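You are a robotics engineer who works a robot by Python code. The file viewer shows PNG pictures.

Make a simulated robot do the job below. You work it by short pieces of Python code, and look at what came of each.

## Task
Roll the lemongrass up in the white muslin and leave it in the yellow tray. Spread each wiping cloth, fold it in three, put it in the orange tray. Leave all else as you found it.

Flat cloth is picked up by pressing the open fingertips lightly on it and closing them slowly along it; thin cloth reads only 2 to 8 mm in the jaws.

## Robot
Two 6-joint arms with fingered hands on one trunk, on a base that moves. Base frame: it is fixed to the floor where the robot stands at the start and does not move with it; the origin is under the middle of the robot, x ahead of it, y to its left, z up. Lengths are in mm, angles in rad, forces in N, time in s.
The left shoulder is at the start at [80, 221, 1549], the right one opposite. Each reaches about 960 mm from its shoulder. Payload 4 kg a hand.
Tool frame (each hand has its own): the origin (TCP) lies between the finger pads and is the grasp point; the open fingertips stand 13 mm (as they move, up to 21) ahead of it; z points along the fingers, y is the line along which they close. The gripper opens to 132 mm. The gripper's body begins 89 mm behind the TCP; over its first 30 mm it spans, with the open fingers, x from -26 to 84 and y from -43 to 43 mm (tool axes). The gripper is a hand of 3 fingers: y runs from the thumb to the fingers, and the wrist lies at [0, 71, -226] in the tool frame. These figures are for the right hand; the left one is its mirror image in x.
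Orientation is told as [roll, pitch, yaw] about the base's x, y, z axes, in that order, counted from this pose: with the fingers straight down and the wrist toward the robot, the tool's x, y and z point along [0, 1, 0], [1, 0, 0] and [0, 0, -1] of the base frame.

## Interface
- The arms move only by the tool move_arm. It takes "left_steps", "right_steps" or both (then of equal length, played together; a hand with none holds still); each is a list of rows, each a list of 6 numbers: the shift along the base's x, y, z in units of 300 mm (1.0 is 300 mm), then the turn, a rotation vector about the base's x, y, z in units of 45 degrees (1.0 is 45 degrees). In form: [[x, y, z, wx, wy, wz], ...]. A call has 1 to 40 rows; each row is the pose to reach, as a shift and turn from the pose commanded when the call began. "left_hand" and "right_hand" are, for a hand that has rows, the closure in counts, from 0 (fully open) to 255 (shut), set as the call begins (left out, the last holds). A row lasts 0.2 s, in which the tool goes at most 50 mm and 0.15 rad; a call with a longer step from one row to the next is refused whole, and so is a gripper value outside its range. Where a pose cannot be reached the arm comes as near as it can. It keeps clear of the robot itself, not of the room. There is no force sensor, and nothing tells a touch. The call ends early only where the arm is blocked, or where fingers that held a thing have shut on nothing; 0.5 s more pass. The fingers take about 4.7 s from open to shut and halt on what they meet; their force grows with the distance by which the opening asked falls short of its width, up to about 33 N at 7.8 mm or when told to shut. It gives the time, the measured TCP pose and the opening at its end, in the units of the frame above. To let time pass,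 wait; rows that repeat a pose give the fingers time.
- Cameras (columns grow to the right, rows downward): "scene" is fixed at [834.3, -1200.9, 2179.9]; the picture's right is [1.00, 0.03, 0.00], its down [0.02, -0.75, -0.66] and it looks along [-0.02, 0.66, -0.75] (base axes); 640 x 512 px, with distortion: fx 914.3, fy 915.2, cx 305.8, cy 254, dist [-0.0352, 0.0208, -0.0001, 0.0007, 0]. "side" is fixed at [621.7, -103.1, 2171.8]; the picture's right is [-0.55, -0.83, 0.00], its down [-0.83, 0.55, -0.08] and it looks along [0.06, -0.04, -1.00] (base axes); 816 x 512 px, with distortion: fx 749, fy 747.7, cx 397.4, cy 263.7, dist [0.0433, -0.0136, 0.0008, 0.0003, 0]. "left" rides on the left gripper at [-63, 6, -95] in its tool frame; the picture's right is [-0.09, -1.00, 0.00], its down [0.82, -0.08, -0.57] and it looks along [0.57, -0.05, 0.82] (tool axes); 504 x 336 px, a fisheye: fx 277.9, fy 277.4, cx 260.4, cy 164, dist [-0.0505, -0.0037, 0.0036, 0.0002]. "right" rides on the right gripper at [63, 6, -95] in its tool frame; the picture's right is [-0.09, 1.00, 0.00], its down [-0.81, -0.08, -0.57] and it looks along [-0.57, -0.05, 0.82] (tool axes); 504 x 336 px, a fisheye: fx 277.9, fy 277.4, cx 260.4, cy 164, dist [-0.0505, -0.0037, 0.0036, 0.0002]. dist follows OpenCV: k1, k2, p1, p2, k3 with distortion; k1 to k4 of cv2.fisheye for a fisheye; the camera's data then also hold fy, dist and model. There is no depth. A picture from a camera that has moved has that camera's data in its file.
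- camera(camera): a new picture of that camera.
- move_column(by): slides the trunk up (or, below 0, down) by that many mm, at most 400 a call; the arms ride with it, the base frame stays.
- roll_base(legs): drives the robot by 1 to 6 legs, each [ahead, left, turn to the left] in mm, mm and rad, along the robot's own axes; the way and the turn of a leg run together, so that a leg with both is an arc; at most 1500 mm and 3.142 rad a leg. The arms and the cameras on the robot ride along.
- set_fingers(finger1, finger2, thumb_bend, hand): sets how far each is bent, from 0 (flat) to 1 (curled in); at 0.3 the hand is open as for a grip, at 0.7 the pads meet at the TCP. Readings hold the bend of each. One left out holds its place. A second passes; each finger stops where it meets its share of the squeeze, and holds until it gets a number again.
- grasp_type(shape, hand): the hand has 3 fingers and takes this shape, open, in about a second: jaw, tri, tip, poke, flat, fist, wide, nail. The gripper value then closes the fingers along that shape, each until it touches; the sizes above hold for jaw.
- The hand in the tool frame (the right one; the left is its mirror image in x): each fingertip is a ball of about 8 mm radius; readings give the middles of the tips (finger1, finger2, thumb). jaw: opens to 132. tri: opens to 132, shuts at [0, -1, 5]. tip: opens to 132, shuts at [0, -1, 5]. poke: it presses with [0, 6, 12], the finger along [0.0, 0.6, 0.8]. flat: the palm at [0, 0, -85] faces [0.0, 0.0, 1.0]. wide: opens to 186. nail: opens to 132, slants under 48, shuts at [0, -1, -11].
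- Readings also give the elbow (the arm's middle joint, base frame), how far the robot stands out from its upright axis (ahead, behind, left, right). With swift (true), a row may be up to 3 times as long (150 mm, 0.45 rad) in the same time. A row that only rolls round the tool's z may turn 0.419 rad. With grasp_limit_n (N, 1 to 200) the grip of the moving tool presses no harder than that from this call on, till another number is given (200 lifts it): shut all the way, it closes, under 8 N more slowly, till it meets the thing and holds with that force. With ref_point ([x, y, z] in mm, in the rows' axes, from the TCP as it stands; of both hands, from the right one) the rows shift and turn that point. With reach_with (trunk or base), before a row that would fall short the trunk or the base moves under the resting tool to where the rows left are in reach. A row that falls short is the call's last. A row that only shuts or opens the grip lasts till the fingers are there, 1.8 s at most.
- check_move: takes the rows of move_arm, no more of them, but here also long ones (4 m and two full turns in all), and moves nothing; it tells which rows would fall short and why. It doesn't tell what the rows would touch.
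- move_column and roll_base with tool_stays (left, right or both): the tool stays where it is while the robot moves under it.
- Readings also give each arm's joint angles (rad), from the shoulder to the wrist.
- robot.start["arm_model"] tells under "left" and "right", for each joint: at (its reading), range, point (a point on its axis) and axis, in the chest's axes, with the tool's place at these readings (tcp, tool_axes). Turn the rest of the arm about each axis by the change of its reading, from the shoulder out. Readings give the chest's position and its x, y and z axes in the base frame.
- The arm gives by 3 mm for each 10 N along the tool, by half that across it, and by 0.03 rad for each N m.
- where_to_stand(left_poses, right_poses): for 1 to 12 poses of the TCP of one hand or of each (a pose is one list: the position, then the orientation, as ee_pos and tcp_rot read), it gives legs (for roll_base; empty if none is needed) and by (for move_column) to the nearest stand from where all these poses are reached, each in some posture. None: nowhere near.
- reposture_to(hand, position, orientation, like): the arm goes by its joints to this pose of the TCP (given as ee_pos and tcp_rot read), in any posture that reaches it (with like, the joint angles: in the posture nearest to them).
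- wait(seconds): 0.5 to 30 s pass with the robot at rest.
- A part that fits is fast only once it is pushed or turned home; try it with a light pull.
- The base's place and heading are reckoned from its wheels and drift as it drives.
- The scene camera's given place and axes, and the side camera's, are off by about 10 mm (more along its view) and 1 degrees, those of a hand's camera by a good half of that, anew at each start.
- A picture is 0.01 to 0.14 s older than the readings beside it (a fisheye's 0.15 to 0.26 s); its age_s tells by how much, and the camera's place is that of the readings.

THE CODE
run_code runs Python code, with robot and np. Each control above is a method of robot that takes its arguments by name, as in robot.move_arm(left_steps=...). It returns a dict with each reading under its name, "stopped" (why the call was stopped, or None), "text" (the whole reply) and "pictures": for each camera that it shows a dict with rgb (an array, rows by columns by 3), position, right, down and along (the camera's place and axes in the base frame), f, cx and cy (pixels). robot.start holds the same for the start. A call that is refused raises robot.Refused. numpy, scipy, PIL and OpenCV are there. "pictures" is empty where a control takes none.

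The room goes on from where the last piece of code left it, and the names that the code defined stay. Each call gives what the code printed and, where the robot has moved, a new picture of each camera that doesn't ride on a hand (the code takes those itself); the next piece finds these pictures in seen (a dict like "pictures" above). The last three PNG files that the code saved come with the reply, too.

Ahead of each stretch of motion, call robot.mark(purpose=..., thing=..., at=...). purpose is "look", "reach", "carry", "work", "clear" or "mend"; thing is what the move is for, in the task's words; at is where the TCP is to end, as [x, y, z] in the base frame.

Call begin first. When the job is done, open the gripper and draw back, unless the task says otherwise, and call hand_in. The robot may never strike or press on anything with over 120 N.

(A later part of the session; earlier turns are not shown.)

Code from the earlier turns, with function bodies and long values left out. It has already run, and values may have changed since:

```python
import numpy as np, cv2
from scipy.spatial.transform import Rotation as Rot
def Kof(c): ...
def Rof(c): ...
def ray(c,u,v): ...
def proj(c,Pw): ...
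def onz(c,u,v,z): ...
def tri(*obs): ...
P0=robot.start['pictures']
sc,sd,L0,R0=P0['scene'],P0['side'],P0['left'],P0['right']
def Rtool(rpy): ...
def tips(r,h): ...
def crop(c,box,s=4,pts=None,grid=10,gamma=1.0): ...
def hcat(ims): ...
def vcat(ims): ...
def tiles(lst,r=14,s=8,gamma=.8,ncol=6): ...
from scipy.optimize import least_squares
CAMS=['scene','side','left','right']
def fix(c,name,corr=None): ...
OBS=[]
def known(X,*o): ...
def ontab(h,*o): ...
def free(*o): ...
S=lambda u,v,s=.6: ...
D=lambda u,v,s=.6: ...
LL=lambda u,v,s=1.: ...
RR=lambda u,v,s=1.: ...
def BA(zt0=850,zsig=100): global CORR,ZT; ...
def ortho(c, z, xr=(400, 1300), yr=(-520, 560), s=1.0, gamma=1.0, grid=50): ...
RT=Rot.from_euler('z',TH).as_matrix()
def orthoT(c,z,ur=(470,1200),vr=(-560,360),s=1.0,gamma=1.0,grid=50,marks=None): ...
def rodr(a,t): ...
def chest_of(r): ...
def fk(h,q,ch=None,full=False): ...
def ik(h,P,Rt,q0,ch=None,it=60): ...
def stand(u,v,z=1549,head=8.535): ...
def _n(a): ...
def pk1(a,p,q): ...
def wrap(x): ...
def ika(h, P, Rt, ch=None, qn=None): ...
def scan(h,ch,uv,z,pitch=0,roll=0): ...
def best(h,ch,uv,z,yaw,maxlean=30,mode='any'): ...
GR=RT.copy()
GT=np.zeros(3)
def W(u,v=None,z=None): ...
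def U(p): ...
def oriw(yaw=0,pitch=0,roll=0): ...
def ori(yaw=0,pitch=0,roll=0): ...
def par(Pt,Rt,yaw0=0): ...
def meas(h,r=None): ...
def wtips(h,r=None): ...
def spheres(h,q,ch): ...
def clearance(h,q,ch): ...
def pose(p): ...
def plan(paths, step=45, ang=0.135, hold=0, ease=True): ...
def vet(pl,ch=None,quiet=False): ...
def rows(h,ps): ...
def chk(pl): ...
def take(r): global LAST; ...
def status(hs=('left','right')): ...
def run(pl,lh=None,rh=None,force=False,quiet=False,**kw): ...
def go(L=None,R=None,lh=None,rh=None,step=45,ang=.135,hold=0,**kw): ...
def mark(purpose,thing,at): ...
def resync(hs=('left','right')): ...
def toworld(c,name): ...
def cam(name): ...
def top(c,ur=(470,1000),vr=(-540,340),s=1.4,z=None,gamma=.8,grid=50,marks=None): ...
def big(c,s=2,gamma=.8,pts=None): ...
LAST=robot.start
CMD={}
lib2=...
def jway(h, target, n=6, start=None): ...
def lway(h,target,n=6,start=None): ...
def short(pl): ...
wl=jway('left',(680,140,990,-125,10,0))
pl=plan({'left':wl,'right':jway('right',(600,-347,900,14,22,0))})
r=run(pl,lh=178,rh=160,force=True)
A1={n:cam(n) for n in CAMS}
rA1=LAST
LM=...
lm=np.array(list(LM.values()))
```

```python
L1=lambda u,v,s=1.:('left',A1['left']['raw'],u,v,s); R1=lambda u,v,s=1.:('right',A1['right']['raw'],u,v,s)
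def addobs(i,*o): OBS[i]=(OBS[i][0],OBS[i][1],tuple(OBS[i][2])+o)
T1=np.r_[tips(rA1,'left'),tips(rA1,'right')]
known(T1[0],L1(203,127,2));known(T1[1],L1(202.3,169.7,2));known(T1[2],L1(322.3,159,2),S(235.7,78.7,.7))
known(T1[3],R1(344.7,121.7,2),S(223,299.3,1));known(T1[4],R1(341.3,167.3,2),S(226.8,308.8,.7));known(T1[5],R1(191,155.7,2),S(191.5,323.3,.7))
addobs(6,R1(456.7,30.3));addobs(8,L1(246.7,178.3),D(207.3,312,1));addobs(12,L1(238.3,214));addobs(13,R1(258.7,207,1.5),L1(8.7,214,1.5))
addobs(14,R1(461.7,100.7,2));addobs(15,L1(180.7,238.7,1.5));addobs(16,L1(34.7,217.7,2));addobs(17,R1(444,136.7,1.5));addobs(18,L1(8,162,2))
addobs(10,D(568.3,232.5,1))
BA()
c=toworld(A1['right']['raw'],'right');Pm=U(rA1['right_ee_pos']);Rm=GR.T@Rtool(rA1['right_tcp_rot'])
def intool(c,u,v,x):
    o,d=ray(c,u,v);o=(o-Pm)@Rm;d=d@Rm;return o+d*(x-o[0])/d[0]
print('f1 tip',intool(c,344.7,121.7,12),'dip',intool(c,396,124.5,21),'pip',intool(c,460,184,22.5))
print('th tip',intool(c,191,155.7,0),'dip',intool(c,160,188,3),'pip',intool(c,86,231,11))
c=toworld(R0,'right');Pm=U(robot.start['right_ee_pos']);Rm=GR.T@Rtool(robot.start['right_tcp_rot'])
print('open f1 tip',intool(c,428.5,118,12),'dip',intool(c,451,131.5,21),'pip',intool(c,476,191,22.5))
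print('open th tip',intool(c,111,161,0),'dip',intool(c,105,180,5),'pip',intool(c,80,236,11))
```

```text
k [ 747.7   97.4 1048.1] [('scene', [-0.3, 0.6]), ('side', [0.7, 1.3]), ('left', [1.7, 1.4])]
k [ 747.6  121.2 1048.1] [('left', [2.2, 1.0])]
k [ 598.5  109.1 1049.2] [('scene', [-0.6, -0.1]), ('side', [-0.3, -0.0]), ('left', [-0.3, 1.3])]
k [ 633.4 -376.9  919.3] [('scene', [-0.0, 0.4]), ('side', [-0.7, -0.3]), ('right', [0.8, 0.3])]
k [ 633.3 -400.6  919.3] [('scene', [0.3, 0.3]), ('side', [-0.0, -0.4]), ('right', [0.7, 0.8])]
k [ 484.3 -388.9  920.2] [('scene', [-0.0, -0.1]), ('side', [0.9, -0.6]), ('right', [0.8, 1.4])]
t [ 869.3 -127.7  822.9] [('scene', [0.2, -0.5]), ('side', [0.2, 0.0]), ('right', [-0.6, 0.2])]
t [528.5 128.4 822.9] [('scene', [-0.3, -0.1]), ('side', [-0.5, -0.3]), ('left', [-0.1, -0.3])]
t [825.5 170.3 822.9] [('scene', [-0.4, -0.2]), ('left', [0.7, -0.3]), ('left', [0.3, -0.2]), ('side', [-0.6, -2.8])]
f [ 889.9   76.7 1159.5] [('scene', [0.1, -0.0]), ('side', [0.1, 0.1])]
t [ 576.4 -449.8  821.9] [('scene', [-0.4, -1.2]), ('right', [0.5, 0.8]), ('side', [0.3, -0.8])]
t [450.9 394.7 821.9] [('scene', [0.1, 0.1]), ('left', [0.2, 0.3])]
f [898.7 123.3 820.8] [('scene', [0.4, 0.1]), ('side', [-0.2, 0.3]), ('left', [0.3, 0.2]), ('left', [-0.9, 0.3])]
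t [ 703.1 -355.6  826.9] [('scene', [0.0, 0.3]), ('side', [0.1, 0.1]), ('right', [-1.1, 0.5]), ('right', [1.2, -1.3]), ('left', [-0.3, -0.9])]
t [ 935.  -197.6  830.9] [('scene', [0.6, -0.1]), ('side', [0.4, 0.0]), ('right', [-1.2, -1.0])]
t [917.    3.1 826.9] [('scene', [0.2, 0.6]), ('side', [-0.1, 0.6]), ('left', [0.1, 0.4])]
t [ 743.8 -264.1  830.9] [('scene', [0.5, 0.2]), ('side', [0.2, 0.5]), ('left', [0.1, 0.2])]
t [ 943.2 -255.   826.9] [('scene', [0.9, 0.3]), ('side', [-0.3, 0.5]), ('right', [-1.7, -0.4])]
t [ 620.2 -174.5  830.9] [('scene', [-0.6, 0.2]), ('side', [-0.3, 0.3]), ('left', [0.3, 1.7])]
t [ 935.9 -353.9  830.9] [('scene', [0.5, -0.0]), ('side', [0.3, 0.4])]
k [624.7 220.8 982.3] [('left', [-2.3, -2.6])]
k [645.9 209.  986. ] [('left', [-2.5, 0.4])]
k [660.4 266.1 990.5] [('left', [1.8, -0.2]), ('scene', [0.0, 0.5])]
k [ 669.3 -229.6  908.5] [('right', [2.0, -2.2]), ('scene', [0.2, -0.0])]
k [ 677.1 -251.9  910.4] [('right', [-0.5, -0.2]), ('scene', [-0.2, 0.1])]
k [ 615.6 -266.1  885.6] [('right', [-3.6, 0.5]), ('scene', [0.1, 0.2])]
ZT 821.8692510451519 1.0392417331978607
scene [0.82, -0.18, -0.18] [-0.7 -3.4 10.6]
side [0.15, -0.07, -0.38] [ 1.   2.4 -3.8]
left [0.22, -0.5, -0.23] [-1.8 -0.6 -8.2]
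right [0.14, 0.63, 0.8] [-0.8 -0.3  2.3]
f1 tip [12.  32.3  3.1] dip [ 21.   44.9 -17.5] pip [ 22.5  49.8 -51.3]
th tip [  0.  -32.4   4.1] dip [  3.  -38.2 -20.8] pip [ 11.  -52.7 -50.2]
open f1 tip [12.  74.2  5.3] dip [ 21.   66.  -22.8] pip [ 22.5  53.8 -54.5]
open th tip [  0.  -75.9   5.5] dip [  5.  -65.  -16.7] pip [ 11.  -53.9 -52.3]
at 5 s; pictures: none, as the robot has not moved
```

```python
def leg_to(u,v,head=0):
    x,y,a=LAST['robot x, y, heading'];t=W(u,v,0)[:2];ha=np.arctan2(GR[1,0],GR[0,0])+np.radians(head);phi=ha-a
    b=a+phi/2;d=np.array([[np.cos(b),np.sin(b)],[-np.sin(b),np.cos(b)]])@(t-[x,y])/np.sinc(phi/2/np.pi)
    return [float(d[0]),float(d[1]),float(phi)]
lg=leg_to(310,-130);print(lg)
mark('reach','lemongrass',(600,-347,900))
r=take(robot.roll_base(legs=[lg],tool_stays='both'));print(r['text']);status()
A2={n:cam(n) for n in CAMS};rA2=LAST
big(A2['left'],2,pts=np.r_[lm,wtips('left')]).save('a.png');big(A2['right'],2,pts=np.r_[lm,wtips('right')]).save('b.png')
```

```text
[316.6494921080436, -108.2972560799432, 0.143963851657716]
t: 12.0
left_ee_pos: [643.2, 242.4, 992.0]
left_tcp_rot: [0.141, 0.096, -2.026]
left_opening: 39.6
left_shape: jaw
left_bend: [0.58, 0.58, 0.58]
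left_fingertips: [[-12.4, 28.5, 5.0], [12.1, 29.5, 4.7], [0.2, -28.4, 4.2]]
left_joint angles: [-0.012, -0.471, 0.0, 2.18, -0.616, -1.173, -2.03]
left_elbow: [233.0, 128.0, 1198.0]
right_ee_pos: [639.8, -251.6, 902.4]
right_tcp_rot: [-0.1, -0.368, 0.419]
right_opening: 49.7
right_shape: jaw
right_bend: [0.55, 0.55, 0.55]
right_fingertips: [[12.1, 33.6, 4.8], [-11.5, 32.7, 4.7], [-0.1, -34.1, 4.1]]
right_joint angles: [-0.138, -0.497, 0.0, 1.99, -0.124, -1.808, -0.094]
right_elbow: [292.0, -332.0, 1202.0]
trunk travel left (down, up): [-802.0, 38.0]
robot x, y, heading: [319.5, -85.1, 0.146]
stands out: [410.0, 290.0, 340.0, 300.0]
chest position: [321.2, -83.8, 1549.6]
chest axes: [[0.9894, 0.1451, -0.0004], [-0.1451, 0.9894, -0.0001], [0.0004, 0.0002, 1.0]]
 left at [ 672.1  144.3  992.  -125.     9.8   -0.1] err [-7.9  4.3  2.  -0.  -0.2 -0.1] open 39.6 bend [0.58, 0.58, 0.58] tipz [152.7 156.4 160.7]
 right at [ 595.4 -343.8  902.4   14.4   21.8   -0. ] err [-4.6  3.2  2.4  0.4 -0.2 -0. ] open 49.7 bend [0.55, 0.55, 0.55] tipz [79.  81.  56.5]
at 12 s; pictures: scene, side, a.png, b.png
```

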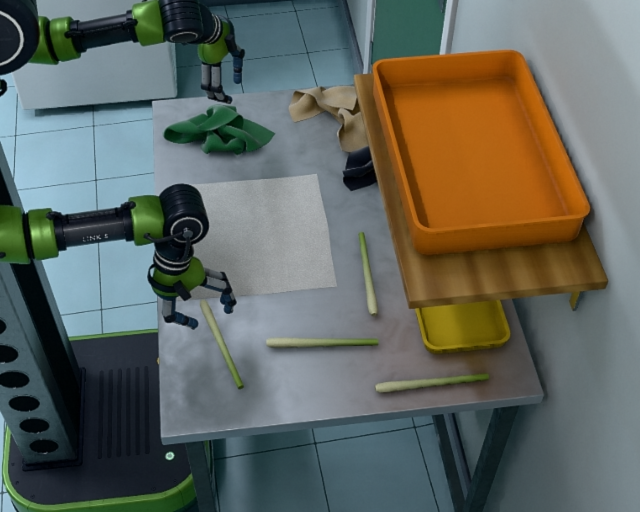

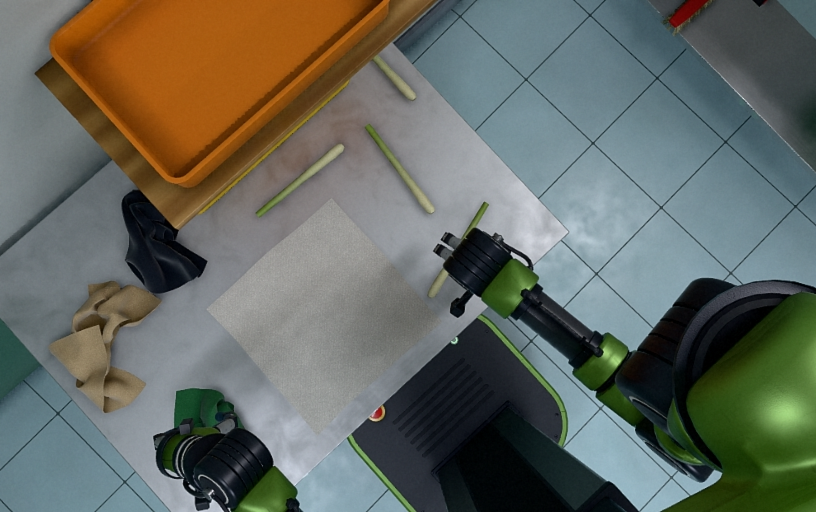

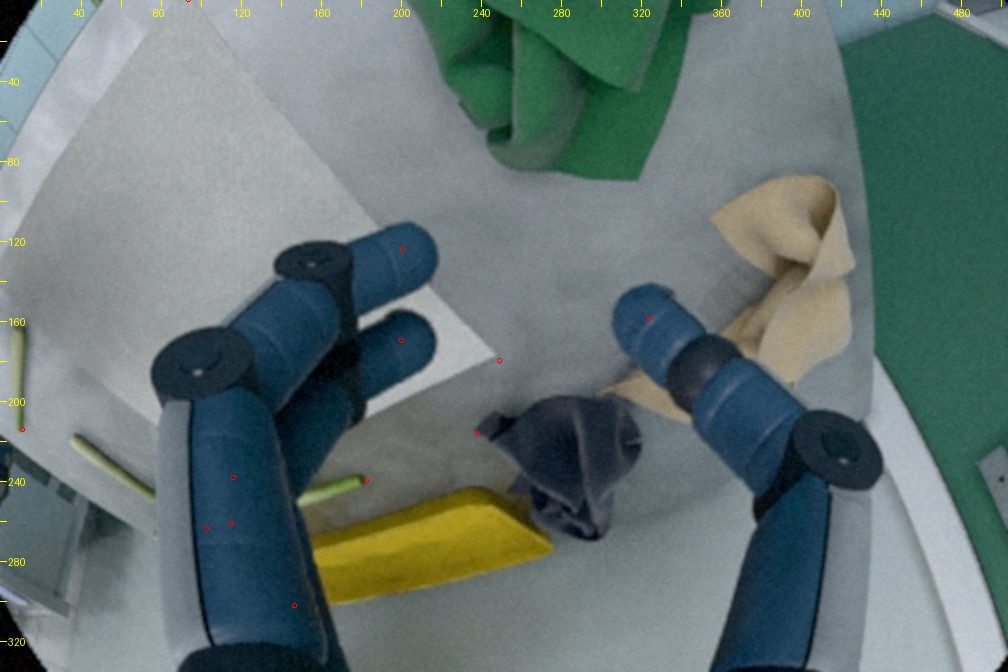

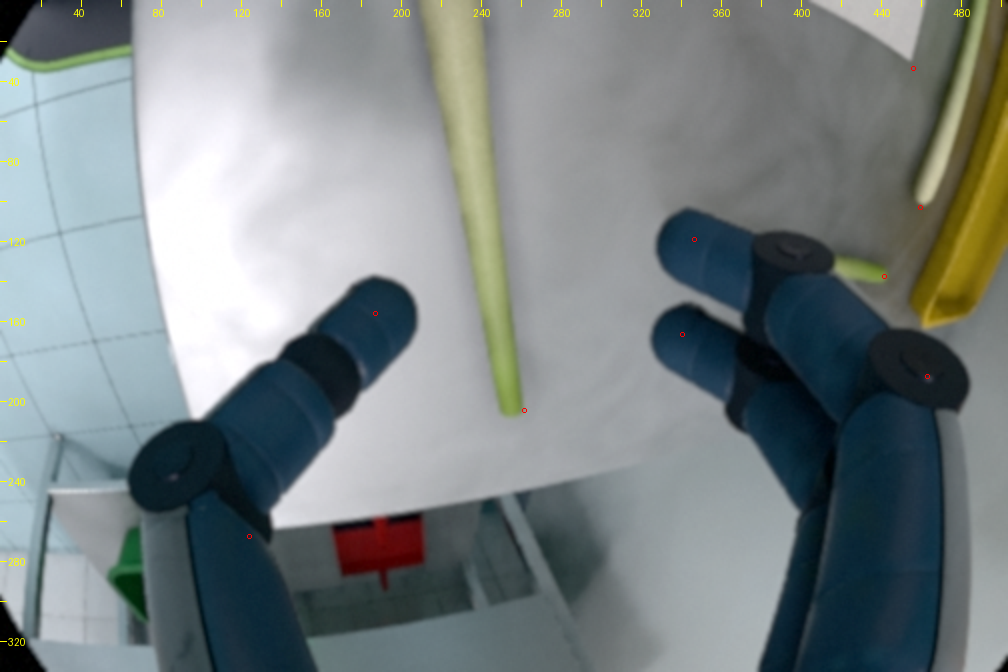

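```python
def lk(a,b,p,win=21):
    ga,gb=[cv2.GaussianBlur(cv2.cvtColor(x['rgb'],cv2.COLOR_RGB2GRAY),(0,0),.8) for x in(a,b)]
    q,st,er=cv2.calcOpticalFlowPyrLK(ga,gb,np.float32(p).reshape(-1,1,2),None,winSize=(win,win),maxLevel=1);return q[:,0]
seeds={'left':[(246.7,178.3,1),(238.3,214,1),(180.7,238.7,5),(34.7,217.7,9),(317,91,1),(353,109,1),(274,274,25),(244,73,15),(318,47,20),(425,133,20)],
'right':[(456.7,30.3,1),(258.7,207,5),(444,136.7,5),(461.7,100.7,9),(464,162,25)]}
data=[]
for h,s in seeds.items():
    a=toworld(A1[h]['raw'],h);b=toworld(A2[h]['raw'],h);q=lk(a,b,[x[:2] for x in s],15)
    for x,y in zip(s,q): data.append((b,onz(a,x[0],x[1],ZT+x[2]),y))
def fitdrift(data,dz=False):
    c0=np.array([700,-100,0.])
    def res(x):
        R=Rot.from_euler('z',x[2]/1000).as_matrix();return np.concatenate([proj(b,R@(X-c0)+c0+[x[0],x[1],x[3] if dz else 0])[0]-y for b,X,y in data]+[[x[3]*.01]])
    s=least_squares(res,np.zeros(4),loss='soft_l1');print('drift',s.x,'res',s.fun);x=s.x
    R=Rot.from_euler('z',x[2]/1000).as_matrix();return R,c0-R@c0+[x[0],x[1],0]
fitdrift(data,True)
Rd,td=fitdrift(data)
GT=GT+GR@td;GR=GR@Rd
resync();print(CMD,U(LAST['chest position']))
st={'A':((935,-197.6),(917,3.1)),'B':((743.8,-264.1),(943.2,-255)),'C':((620.2,-174.5),(703.1,-355.6)),'D':((935.9,-353.9),None)}
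ST={k:[np.r_[a,0]@RT if a else None for a in v] for k,v in st.items()}
ST['D'][1]=onz(toworld(sc,'scene'),488,376.7,ZT+5)
for k,(a,b) in ST.items(): print(k,a,b,np.linalg.norm((a-b)[:2]),a+(b-a)*.43,np.degrees(np.arctan2(*(b-a)[1::-1])))
```

```text
drift [-4.2  3.5 -0.4 -1.2] res [-1.6 -0.7 -0.9 -0.4 -0.  -0.6 -0.6 -1.2  0.8  0.7  2.3 -1.5  4.9  3.2  0.5  0.4 -0.1 -0.1 -1.3 -0.1  0.   0.1  0.9  0.6 -0.  -0.1 -0.2  0.  -0.5
  0.5 -0. ]
drift [-5.   3.8 -0.6  0. ] res [-1.7 -0.4 -1.  -0.  -0.3 -0.3 -1.1 -1.   1.1  0.6  2.6 -1.5  4.8  3.6  0.4  0.2  0.2 -0.4 -0.7 -0.   0.6 -0.   0.5  1.4  0.4  0.2  0.3  0.3 -0.2
  0.9  0. ]
{'left': array([ 676.9,  140.4,  992. , -125. ,    9.8,   -0.1]), 'right': array([ 600.5, -347.7,  902.4,   14.4,   21.8,   -0. ])} [ 310.2 -134.6 1549.6]
A [ 895.3 -334.2    0. ] [ 907.3 -133.     0. ] 201.50555823599507 [ 900.5 -247.7    0. ] 86.58992334597902
B [ 696.4 -371.6    0. ] [ 894.9 -392.2    0. ] 199.6075399377489 [ 781.7 -380.4    0. ] -5.922010666968458
C [ 587.4 -264.6    0. ] [ 642.5 -456.     0. ] 199.17233743670334 [ 611.1 -346.9    0. ] -73.93867585016183
D [ 873.  -488.9    0. ] [1070.4 -490.3  826.9] 197.34538631977435 [ 957.9 -489.5  355.6] -0.4144805313455972
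at 12 s; pictures: none, as the robot has not moved
```

```python
ch=chest_of(LAST)
for p in [(611,-347,837,16,0,0),(611,-347,837,16,3,0),(611,-347,837,16,6,0),(611,-347,837,16,0,8),(611,-347,837,16,0,-8),(611,-347,880,16,8,0),(620,-200,880,0,8,0),(610,-88,880,0,0,0),(610,-88,838,0,0,0),(640,-88,838,0,0,0)]:
    q,mg,rs=ika('right',*pose(np.array(p,float)),ch);print(p,round(mg,3),round(rs))
for pt in(0,3):
    print(short(plan({'right':[(609,-347,860,16,10,0),(611,-347,837,16,pt,0)]})))
```

```text
(611, -347, 837, 16, 0, 0) -0.029 150
(611, -347, 837, 16, 3, 0) 0.016 159
(611, -347, 837, 16, 6, 0) 0.063 168
(611, -347, 837, 16, 0, 8) -0.01 151
(611, -347, 837, 16, 0, -8) -0.056 144
(611, -347, 880, 16, 8, 0) -0.025 210
(620, -200, 880, 0, 8, 0) 0.021 182
(610, -88, 880, 0, 0, 0) 0.029 124
(610, -88, 838, 0, 0, 0) 0.149 92
(640, -88, 838, 0, 0, 0) 0.145 77
['right hand would fall short: row 3 (row 3: joint 5 at its end (1 is at the shoulder); short by 4.0 mm and 0.035 rad; no clear posture reaches the last pose from here; it does with the base 100.0 mm ahead and 0.0 to the left; it does with the tool turned by [0.244, -0.087, 0.0] rad about the base axes; with reach_with the robot looks for a place from which the rows are in reach)']
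True
False
at 12 s; pictures: scene, side
```

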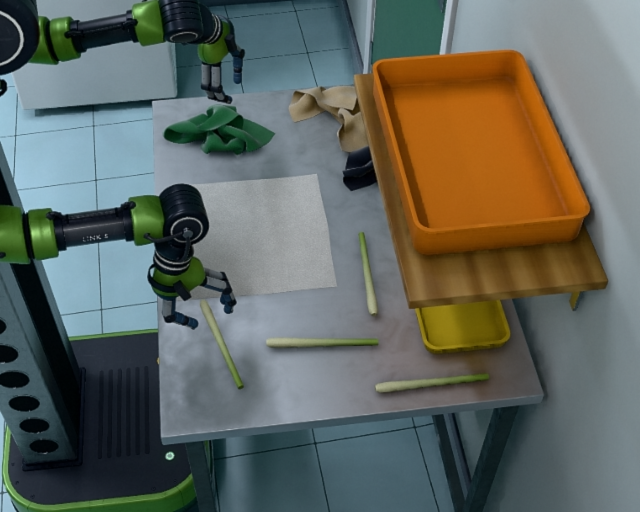

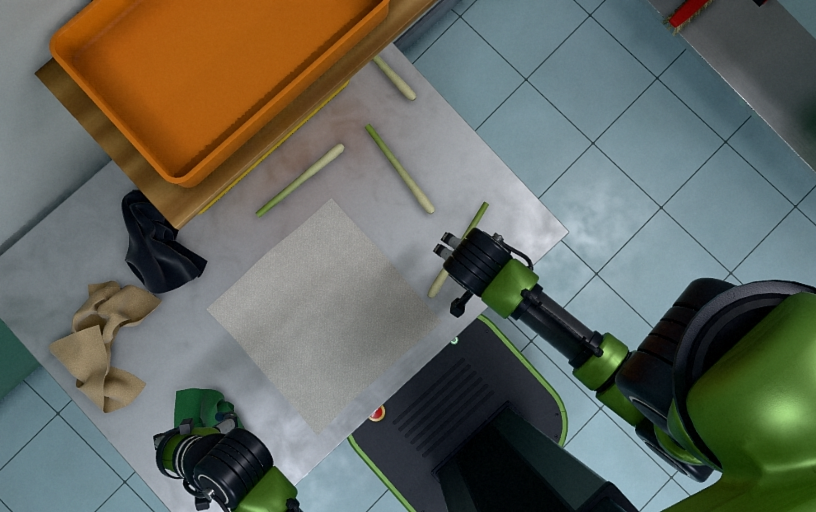

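```python
mark('reach','lemongrass',(611,-347,837))
r=go(R=[(609,-347,862,16,12,0,25),(611,-347,837.5,16,3.5,0,12)],rh=189)
c=cam('right');big(c,2,pts=np.r_[wtips('right'),[[642.5,-456,ZT+5],[611,-347,ZT+7.5]]]).save('a.png');print(LAST['right_fingertips'])
```

```text
right: 4 rows, limit margin(row,joint) (np.float64(0.022), 3, 5), reach 161, dq 0.12, clear 85 palm/table, q [-0.1, -0.22, 0.0, 1.58, -0.13, -1.99, -0.19]
t 14.0 chest [ 310.7 -134.7 1549.6]
 right at [ 611.8 -346.9  836.5   16.2    3.5   -0.1] err [ 0.8  0.1 -1.   0.2  0.  -0.1] open 33.6 bend [0.6, 0.6, 0.6] tipz [3.2 4.  0.7]
[[12.0, 24.5, 4.7], [-12.1, 24.7, 4.3], [0.0, -25.7, 4.4]]
at 14 s; pictures: scene, side, a.png
```

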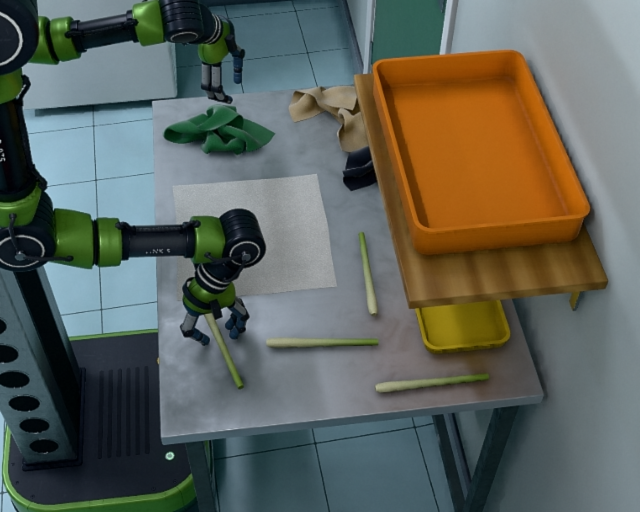

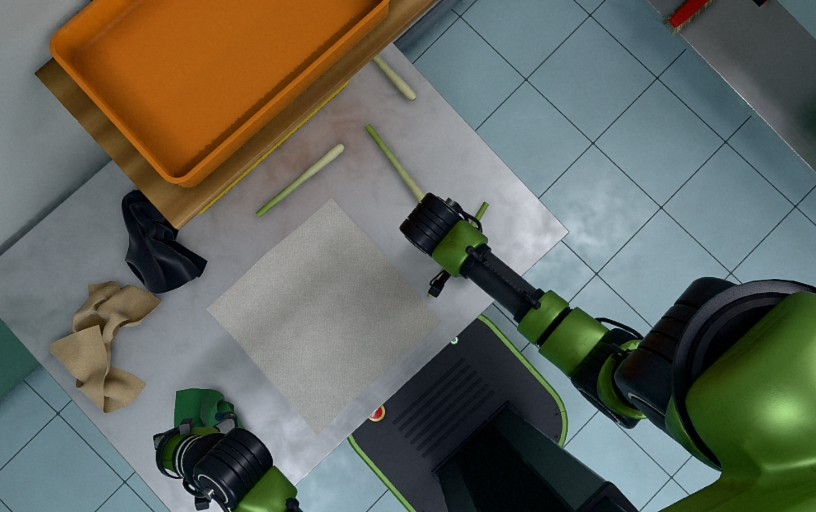

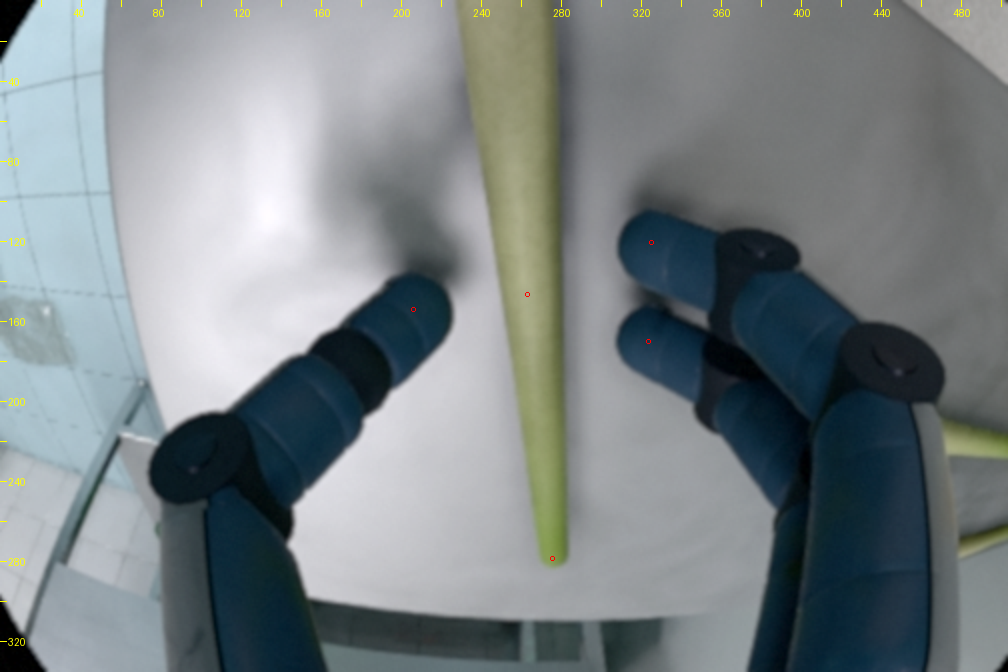

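```python
def grip(lh=None,rh=None,n=1,dL=None,dR=None,**kw):
    pl={}
    for h,c,d in(('left',lh,dL),('right',rh,dR)):
        if c is not None:
            d=np.zeros(6) if d is None else np.r_[d,np.zeros(6-len(d))]
            pl[h]=np.array([CMD[h]+d*(i+1)/n for i in range(n)])
    r=run(pl,lh,rh,force=True,quiet=True,**kw);print('t',r['t']);status(pl);return r
r=grip(rh=255,grasp_limit_n=10)
print(LAST['right_fingertips'])
if LAST['right_opening']>8:
    mark('carry','lemongrass',(625,-88,838))
    go(R=[(612,-340,862,15,11,0,18),(620,-230,880,6,12,0),(625,-105,868,0,3,0),(625,-88,845,0,0,0,20),(625,-88,838,0,0,0,8)])
    c=cam('right');big(c,2,pts=wtips('right')).save('a.png')
```

```text
t 15.8
 right at [ 611.8 -346.9  836.    16.2    3.5   -0.1] err [ 0.8  0.1 -1.5  0.2  0.  -0.1] open 10.8 bend [0.67, 0.67, 0.67] tipz [2.2 2.2 1.4]
[[12.1, 13.4, 4.5], [-12.9, 12.2, 4.9], [0.0, -13.1, 4.0]]
right: 10 rows, limit margin(row,joint) (np.float64(0.032), 2, 5), reach 85, dq 0.20, clear 86 palm/table, q [-0.71, 0.13, 0.0, 1.19, 0.46, -1.86, 0.72]
t 18.3 chest [ 311.  -133.8 1549.6]
 right at [626.2 -87.9 836.7   0.2  -0.1  -0.2] err [ 1.2  0.1 -1.3  0.2 -0.1 -0.2] open 10.8 bend [0.67, 0.67, 0.67] tipz [2.3 2.  2.9]
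at 18 s; pictures: scene, side, a.png
```

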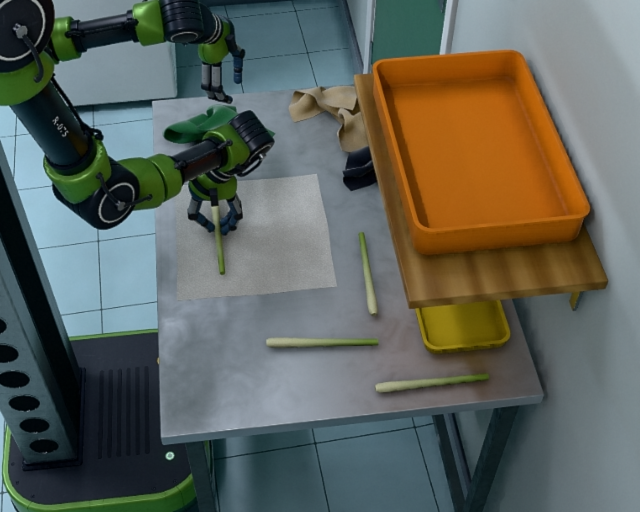

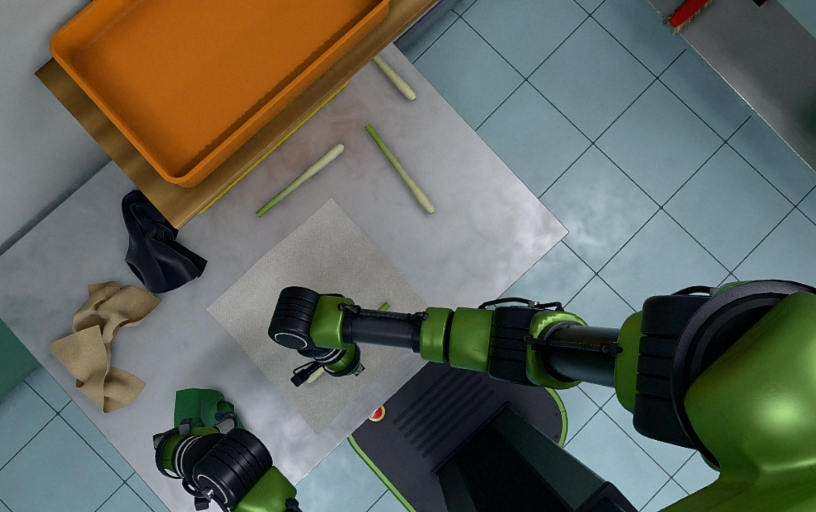

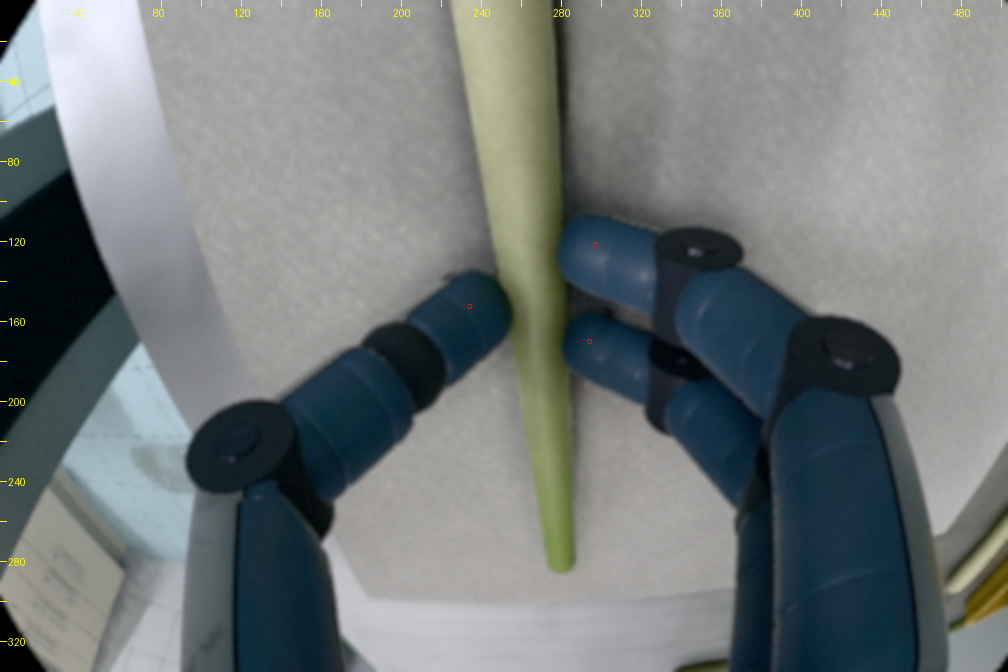

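```python
mark('clear','lemongrass',(625,-88,860))
grip(rh=214)
mark('reach','lemongrass',(782,-380,837))
go(R=[(626,-90,862,2,2,0,20),(700,-230,890,42,8,0),(778,-372,870,81,1,0),(781,-380.4,850,84,0,0,20),(781,-380.4,837.5,84,0,0,10)],rh=189)
c=cam('right');big(c,2,pts=np.r_[wtips('right'),[[781.7,-380.4,ZT+7.5],[894.9,-392.2,ZT+5]]]).save('a.png')
top(cam('side'),(480,1000),(-540,100),1.4).save('b.png')
```

```text
t 19.5
 right at [626.2 -87.9 836.6   0.2   0.   -0.1] err [ 1.2  0.1 -1.4  0.2  0.  -0.1] open 20.0 bend [0.64, 0.64, 0.64] tipz [1.5 1.7 2.7]
right: 14 rows, limit margin(row,joint) (np.float64(-0.099), 4, 5), reach 87, dq 0.22, clear 55 wrist/shelf, q [-0.11, 0.12, 0.0, 1.2, -0.68, -1.52, -1.25]
Traceback (most recent call last):
  File "code21", line 5, in <module>
    go(R=[(626,-90,862,2,2,0,20),(700,-230,890,42,8,0),(778,-372,870,81,1,0),(781,-380.4,850,84,0,0,20),(781,-380.4,837.5,84,0,0,10)],rh=189)
    ~~^^^^^^^^^^^^^^^^^^^^^^^^^^^^^^^^^^^^^^^^^^^^^^^^^^^^^^^^^^^^^^^^^^^^^^^^^^^^^^^^^^^^^^^^^^^^^^^^^^^^^^^^^^^^^^^^^^^^^^^^^^^^^^^^^^^^^^^
RuntimeError: vet failed
at 20 s; pictures: scene, side
```

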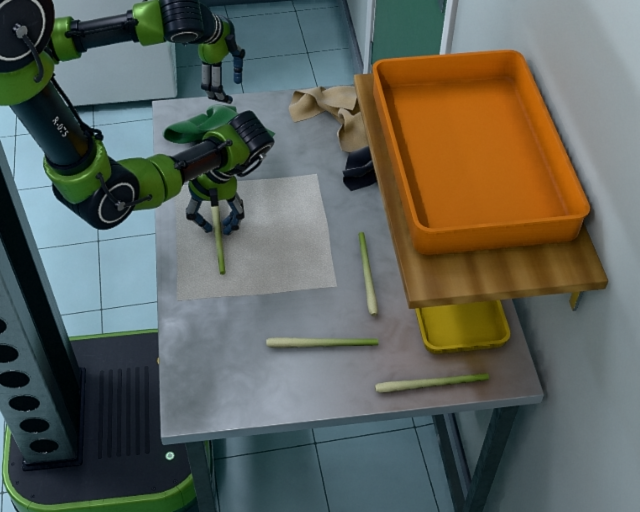

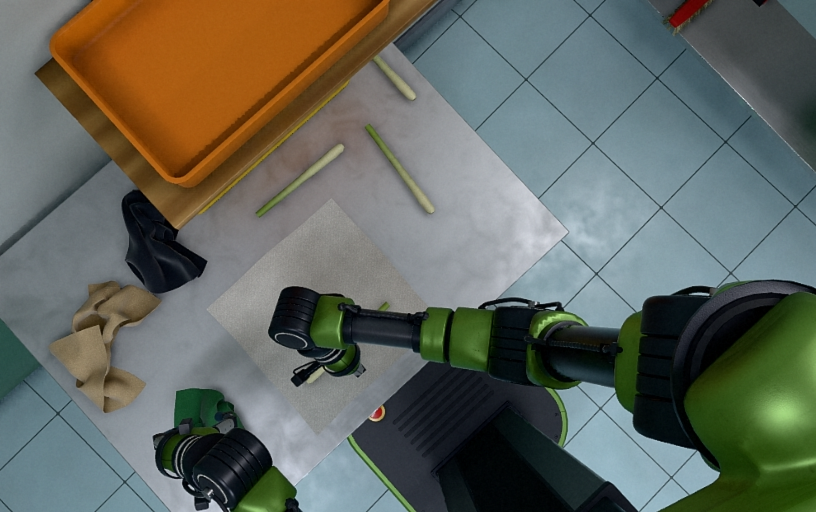

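```python
mark('reach','lemongrass',(782,-380,837))
go(R=[(626,-90,860,2,3,2,20),(700,-230,875,42,14,5),(778,-372,866,81,1,0),(781,-380.4,850,84,0,0,20),(781,-380.4,837.5,84,0,0,10)],rh=189)
c=cam('right');big(c,2,pts=np.r_[wtips('right'),[[781.7,-380.4,ZT+7.5],[894.9,-392.2,ZT+5]]]).save('a.png')
top(cam('side'),(480,1000),(-540,100),1.4).save('b.png')
```

```text
right: 15 rows, limit margin(row,joint) (np.float64(0.047), 3, 5), reach 87, dq 0.19, clear 55 wrist/shelf, q [-0.11, 0.12, 0.0, 1.2, -0.68, -1.52, -1.25]
t 23.1 chest [ 311.5 -134.5 1549.6]
 right at [ 781.9 -380.3  836.1   83.9   -0.1   -0.1] err [ 0.9  0.1 -1.4 -0.1 -0.1 -0.1] open 34.0 bend [0.59, 0.6, 0.6] tipz [0.6 1.3 1.8]
at 23 s; pictures: scene, side, a.png, b.png
```

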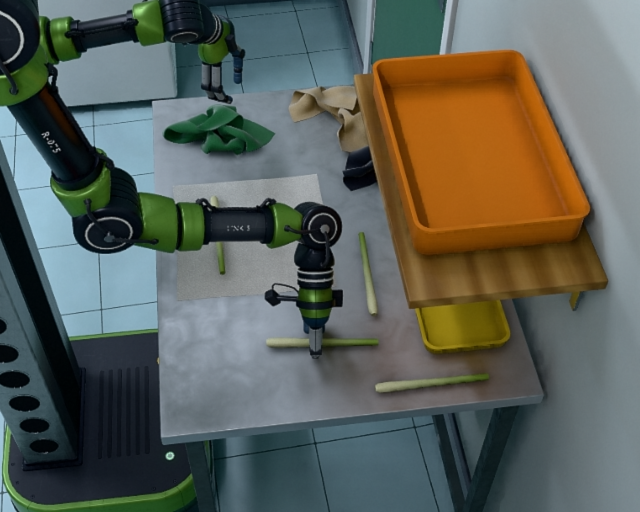

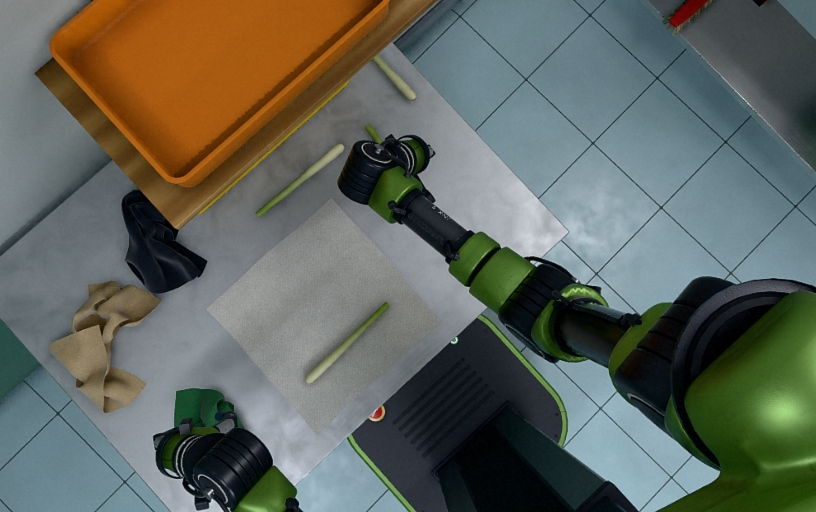

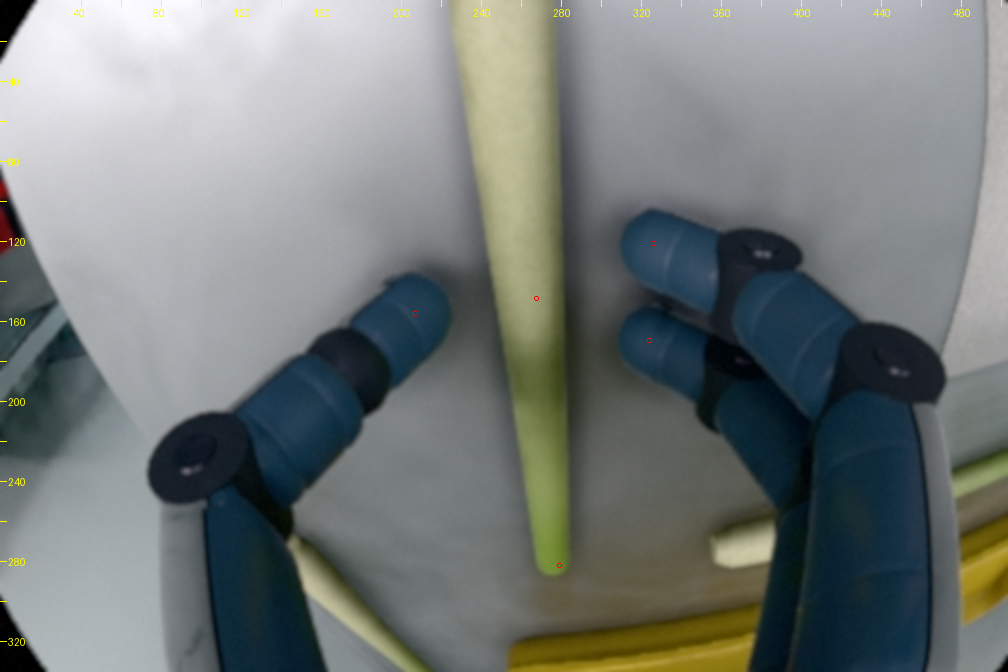

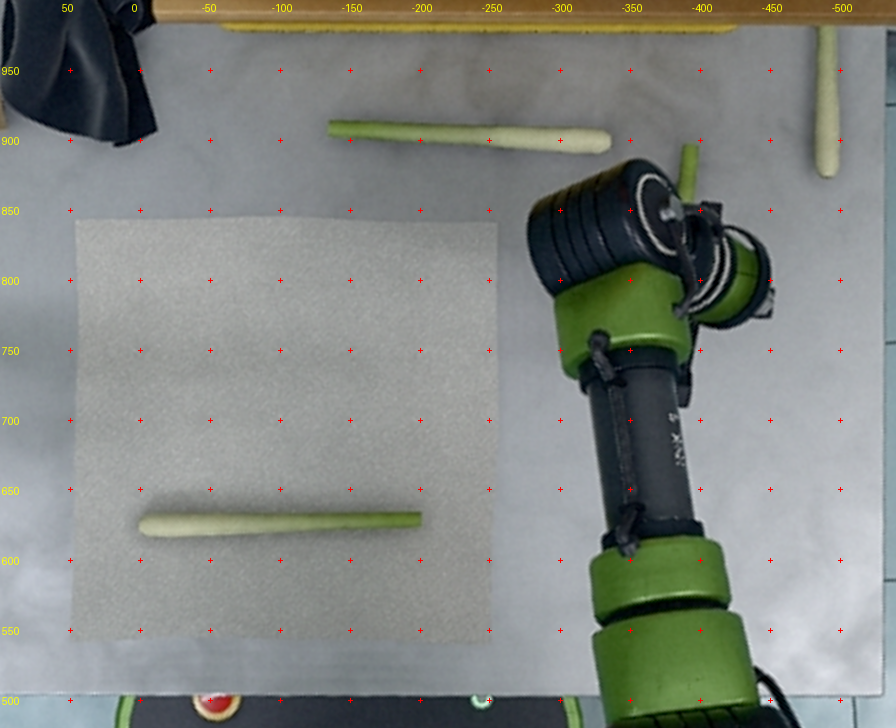

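```python
r=grip(rh=255,grasp_limit_n=10)
if LAST['right_opening']>8:
    mark('carry','lemongrass',(663,-88,838))
    go(R=[(779,-376,862,82,1,0,18),(720,-240,876,42,12,7),(666,-100,866,2,3,0),(664,-88,848,-1,0,0,20),(663,-88,838,-1,0,0,8)])
    mark('clear','lemongrass',(663,-88,860))
    grip(rh=220)
    c=cam('right');big(c,2,pts=wtips('right')).save('a.png')
for sz in(1549,1500,1470,1450):
    ch=(W(311,-134.5,sz),chest_of(LAST)[1])
    for p in [(958,-489.5,837,90,0,0),(958,-489.5,838,90,8,0),(955,-489.5,865,90,12,0),(900.5,-247.7,837,176.6,0,0),(645,-116,855,180,0,0)]:
        q,mg,rs=ika('right',*pose(np.array(p,float)),ch);print(sz,p,round(mg,3),round(rs),clearance('right',q,ch),np.round(q,2).tolist())
```

```text
t 24.8
 right at [ 781.7 -380.4  836.    83.9   -0.1   -0.1] err [ 0.7  0.  -1.5 -0.1 -0.1 -0.1] open 10.8 bend [0.67, 0.67, 0.66] tipz [1.1 1.4 3. ]
right: 15 rows, limit margin(row,joint) (np.float64(0.009), 9, 5), reach 66, dq 0.20, clear 58 wrist/shelf, q [-0.66, 0.22, 0.0, 1.08, 0.43, -1.85, 0.67]
t 28.4 chest [ 311.  -133.8 1549.6]
 right at [664.  -87.4 836.9  -0.9   0.2  -0.2] err [ 1.   0.6 -1.1  0.1  0.2 -0.2] open 10.8 bend [0.67, 0.67, 0.66] tipz [2.  2.4 3.8]
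t 29.6
 right at [664.2 -87.7 836.7  -0.9   0.2  -0.2] err [ 1.2  0.3 -1.3  0.1  0.2 -0.2] open 17.9 bend [0.64, 0.65, 0.64] tipz [0.8 1.8 3.4]
1549 (958, -489.5, 837, 90, 0, 0) 0.176 -34 (np.float64(-34.15452164966477), 'fore/shelf') [0.11, 0.77, 0.0, 0.21, -0.82, -1.06, -1.24]
1549 (958, -489.5, 838, 90, 8, 0) 0.176 -11 (np.float64(-15.258406308617424), 'fore/shelf') [0.11, 0.74, 0.0, 0.21, -0.88, -0.94, -1.1]
1549 (955, -489.5, 865, 90, 12, 0) 0.631 19 (np.float64(-12.224161274242078), 'wrist/shelf') [0.12, 0.53, 0.0, 0.67, -0.79, -1.06, -1.26]
1549 (900.5, -247.7, 837, 176.6, 0, 0) 0.376 52 (np.float64(36.59999607158156), 'wrist/shelf') [-0.25, 0.29, 0.0, 0.98, -0.34, -0.62, -2.63]
1549 (645, -116, 855, 180, 0, 0) 0.961 162 (np.float64(103.01226639832328), 'palm/table') [-0.91, -0.17, 0.0, 1.58, -0.63, -1.03, -2.01]
1500 (958, -489.5, 837, 90, 0, 0) 0.176 -3 (np.float64(-17.95038257576828), 'fore/shelf') [0.11, 0.82, 0.0, 0.21, -0.8, -1.1, -1.28]
1500 (958, -489.5, 838, 90, 8, 0) 0.654 20 (np.float64(6.959118118395317), 'fore/shelf') [0.11, 0.56, 0.0, 0.69, -0.75, -1.15, -1.35]
1500 (955, -489.5, 865, 90, 12, 0) 0.799 50 (np.float64(-11.99135537134589), 'wrist/shelf') [0.12, 0.44, 0.0, 0.96, -0.72, -1.21, -1.42]
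1500 (900.5, -247.7, 837, 176.6, 0, 0) 0.295 87 (np.float64(38.38725207077907), 'wrist/shelf') [-0.25, 0.23, 0.0, 1.2, -0.27, -0.78, -2.71]
1500 (645, -116, 855, 180, 0, 0) 0.817 202 (np.float64(103.0086707807825), 'palm/table') [-0.91, -0.2, 0.0, 1.75, -0.58, -1.14, -2.1]
1470 (958, -489.5, 837, 90, 0, 0) 0.576 14 (np.float64(1.1847896435760958), 'fore/shelf') [0.11, 0.66, 0.0, 0.61, -0.73, -1.27, -1.46]
1470 (958, -489.5, 838, 90, 8, 0) 0.762 39 (np.float64(12.379012758230147), 'wrist/shelf') [0.11, 0.51, 0.0, 0.87, -0.72, -1.25, -1.45]
1470 (955, -489.5, 865, 90, 12, 0) 0.721 68 (np.float64(-11.753363675436503), 'wrist/shelf') [0.12, 0.42, 0.0, 1.09, -0.7, -1.29, -1.49]
1470 (900.5, -247.7, 837, 176.6, 0, 0) 0.262 107 (np.float64(39.151959857866615), 'wrist/shelf') [-0.25, 0.22, 0.0, 1.32, -0.25, -0.88, -2.74]
1470 (645, -116, 855, 180, 0, 0) 0.723 226 (np.float64(103.0067050273783), 'palm/table') [-0.91, -0.21, 0.0, 1.84, -0.56, -1.22, -2.15]
1450 (958, -489.5, 837, 90, 0, 0) 0.661 26 (np.float64(7.299229969091584), 'fore/shelf') [0.11, 0.62, 0.0, 0.75, -0.71, -1.35, -1.52]
1450 (958, -489.5, 838, 90, 8, 0) 0.706 51 (np.float64(12.474722424844458), 'wrist/shelf') [0.11, 0.49, 0.0, 0.97, -0.71, -1.3, -1.5]
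1450 (955, -489.5, 865, 90, 12, 0) 0.672 80 (np.float64(-11.573422510344926), 'wrist/shelf') [0.12, 0.41, 0.0, 1.16, -0.69, -1.34, -1.53]
1450 (900.5, -247.7, 837, 176.6, 0, 0) 0.243 120 (np.float64(39.58558892630245), 'wrist/shelf') [-0.25, 0.21, 0.0, 1.38, -0.24, -0.93, -2.76]
1450 (645, -116, 855, 180, 0, 0) 0.665 242 (np.float64(103.0054621008261), 'palm/table') [-0.91, -0.21, 0.0, 1.9, -0.55, -1.27, -2.19]
at 30 s; pictures: scene, side, a.png
```

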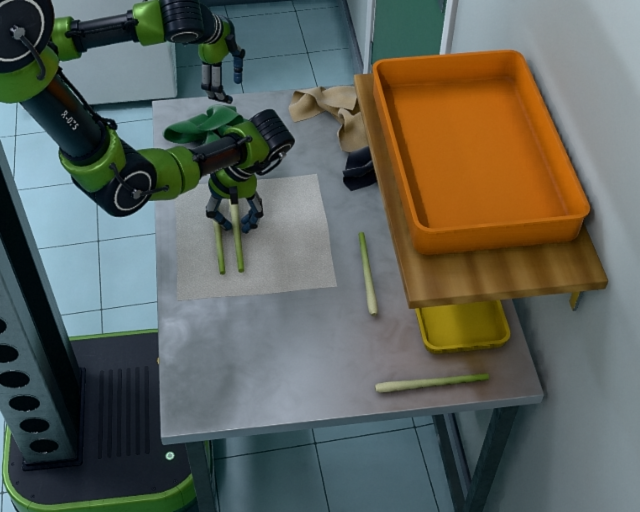

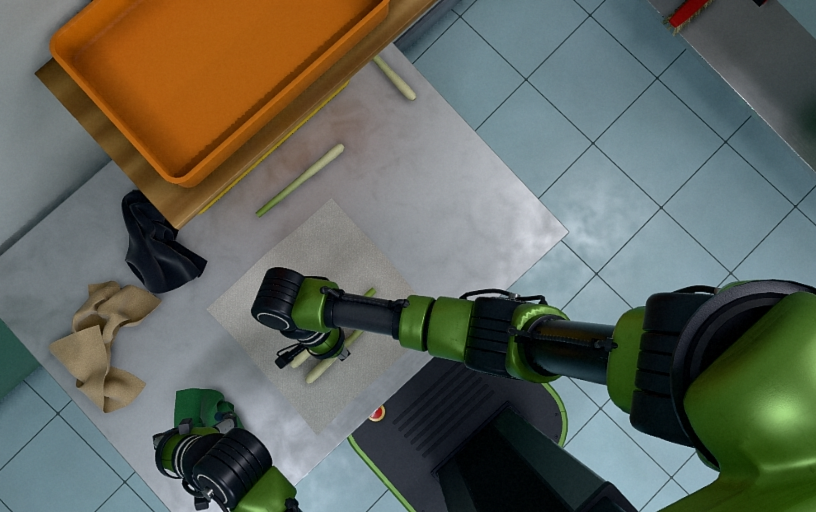

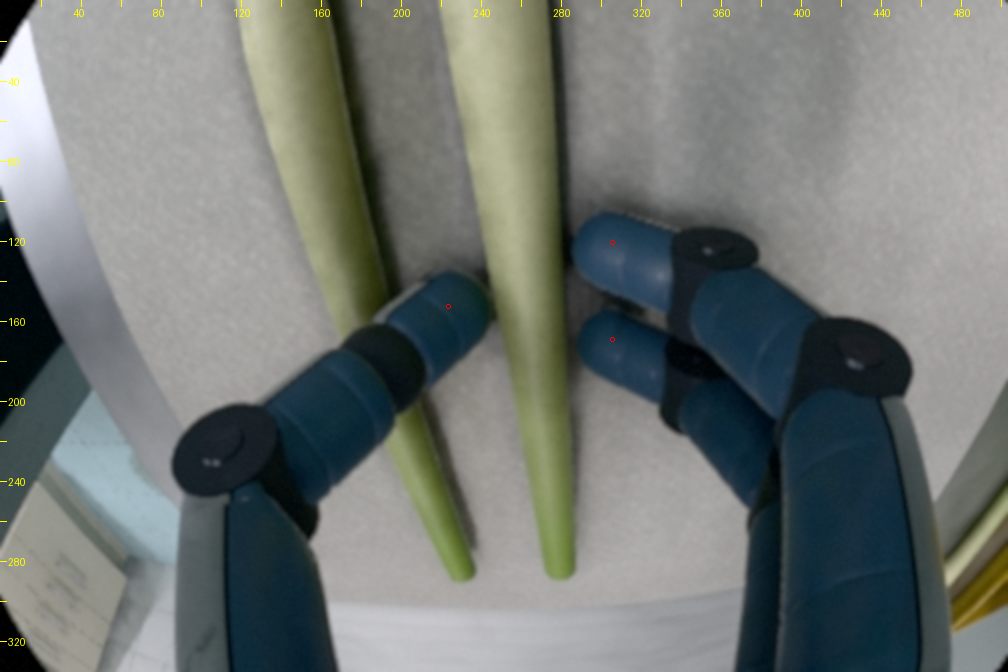

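```python
pl=plan({'right':[(664,-90,860,1,3,2,20),(735,-260,874,44,14,4),(895,-480,868,88,16,0),(908,-489,850,89.6,12,0,20),(911,-489.3,839.5,89.6,10,0,10)]})
if vet(pl) and not short(pl):
    mark('reach','lemongrass',(911,-489,839))
    run(pl,rh=189)
    c=cam('right');big(c,2,pts=np.r_[wtips('right'),[[911,-489.3,ZT+8],[1070.4,-490.3,ZT+5]]]).save('a.png')
```

```text
right: 16 rows, limit margin(row,joint) (np.float64(0.038), 3, 5), reach 28, dq 0.20, clear 9 wrist/shelf, q [0.13, 0.42, 0.0, 0.77, -0.78, -1.07, -1.28]
right: 16 rows, limit margin(row,joint) (np.float64(0.038), 3, 5), reach 28, dq 0.20, clear 9 wrist/shelf, q [0.13, 0.42, 0.0, 0.77, -0.78, -1.07, -1.28]
t 33.3 chest [ 311.8 -134.9 1549.6]
 right at [ 911.9 -489.6  837.7   89.8   10.1    0.1] err [ 0.9 -0.3 -1.8  0.2  0.1  0.1] open 33.8 bend [0.6, 0.6, 0.6] tipz [0.3 5.2 2.9]
at 33 s; pictures: scene, side, a.png
```

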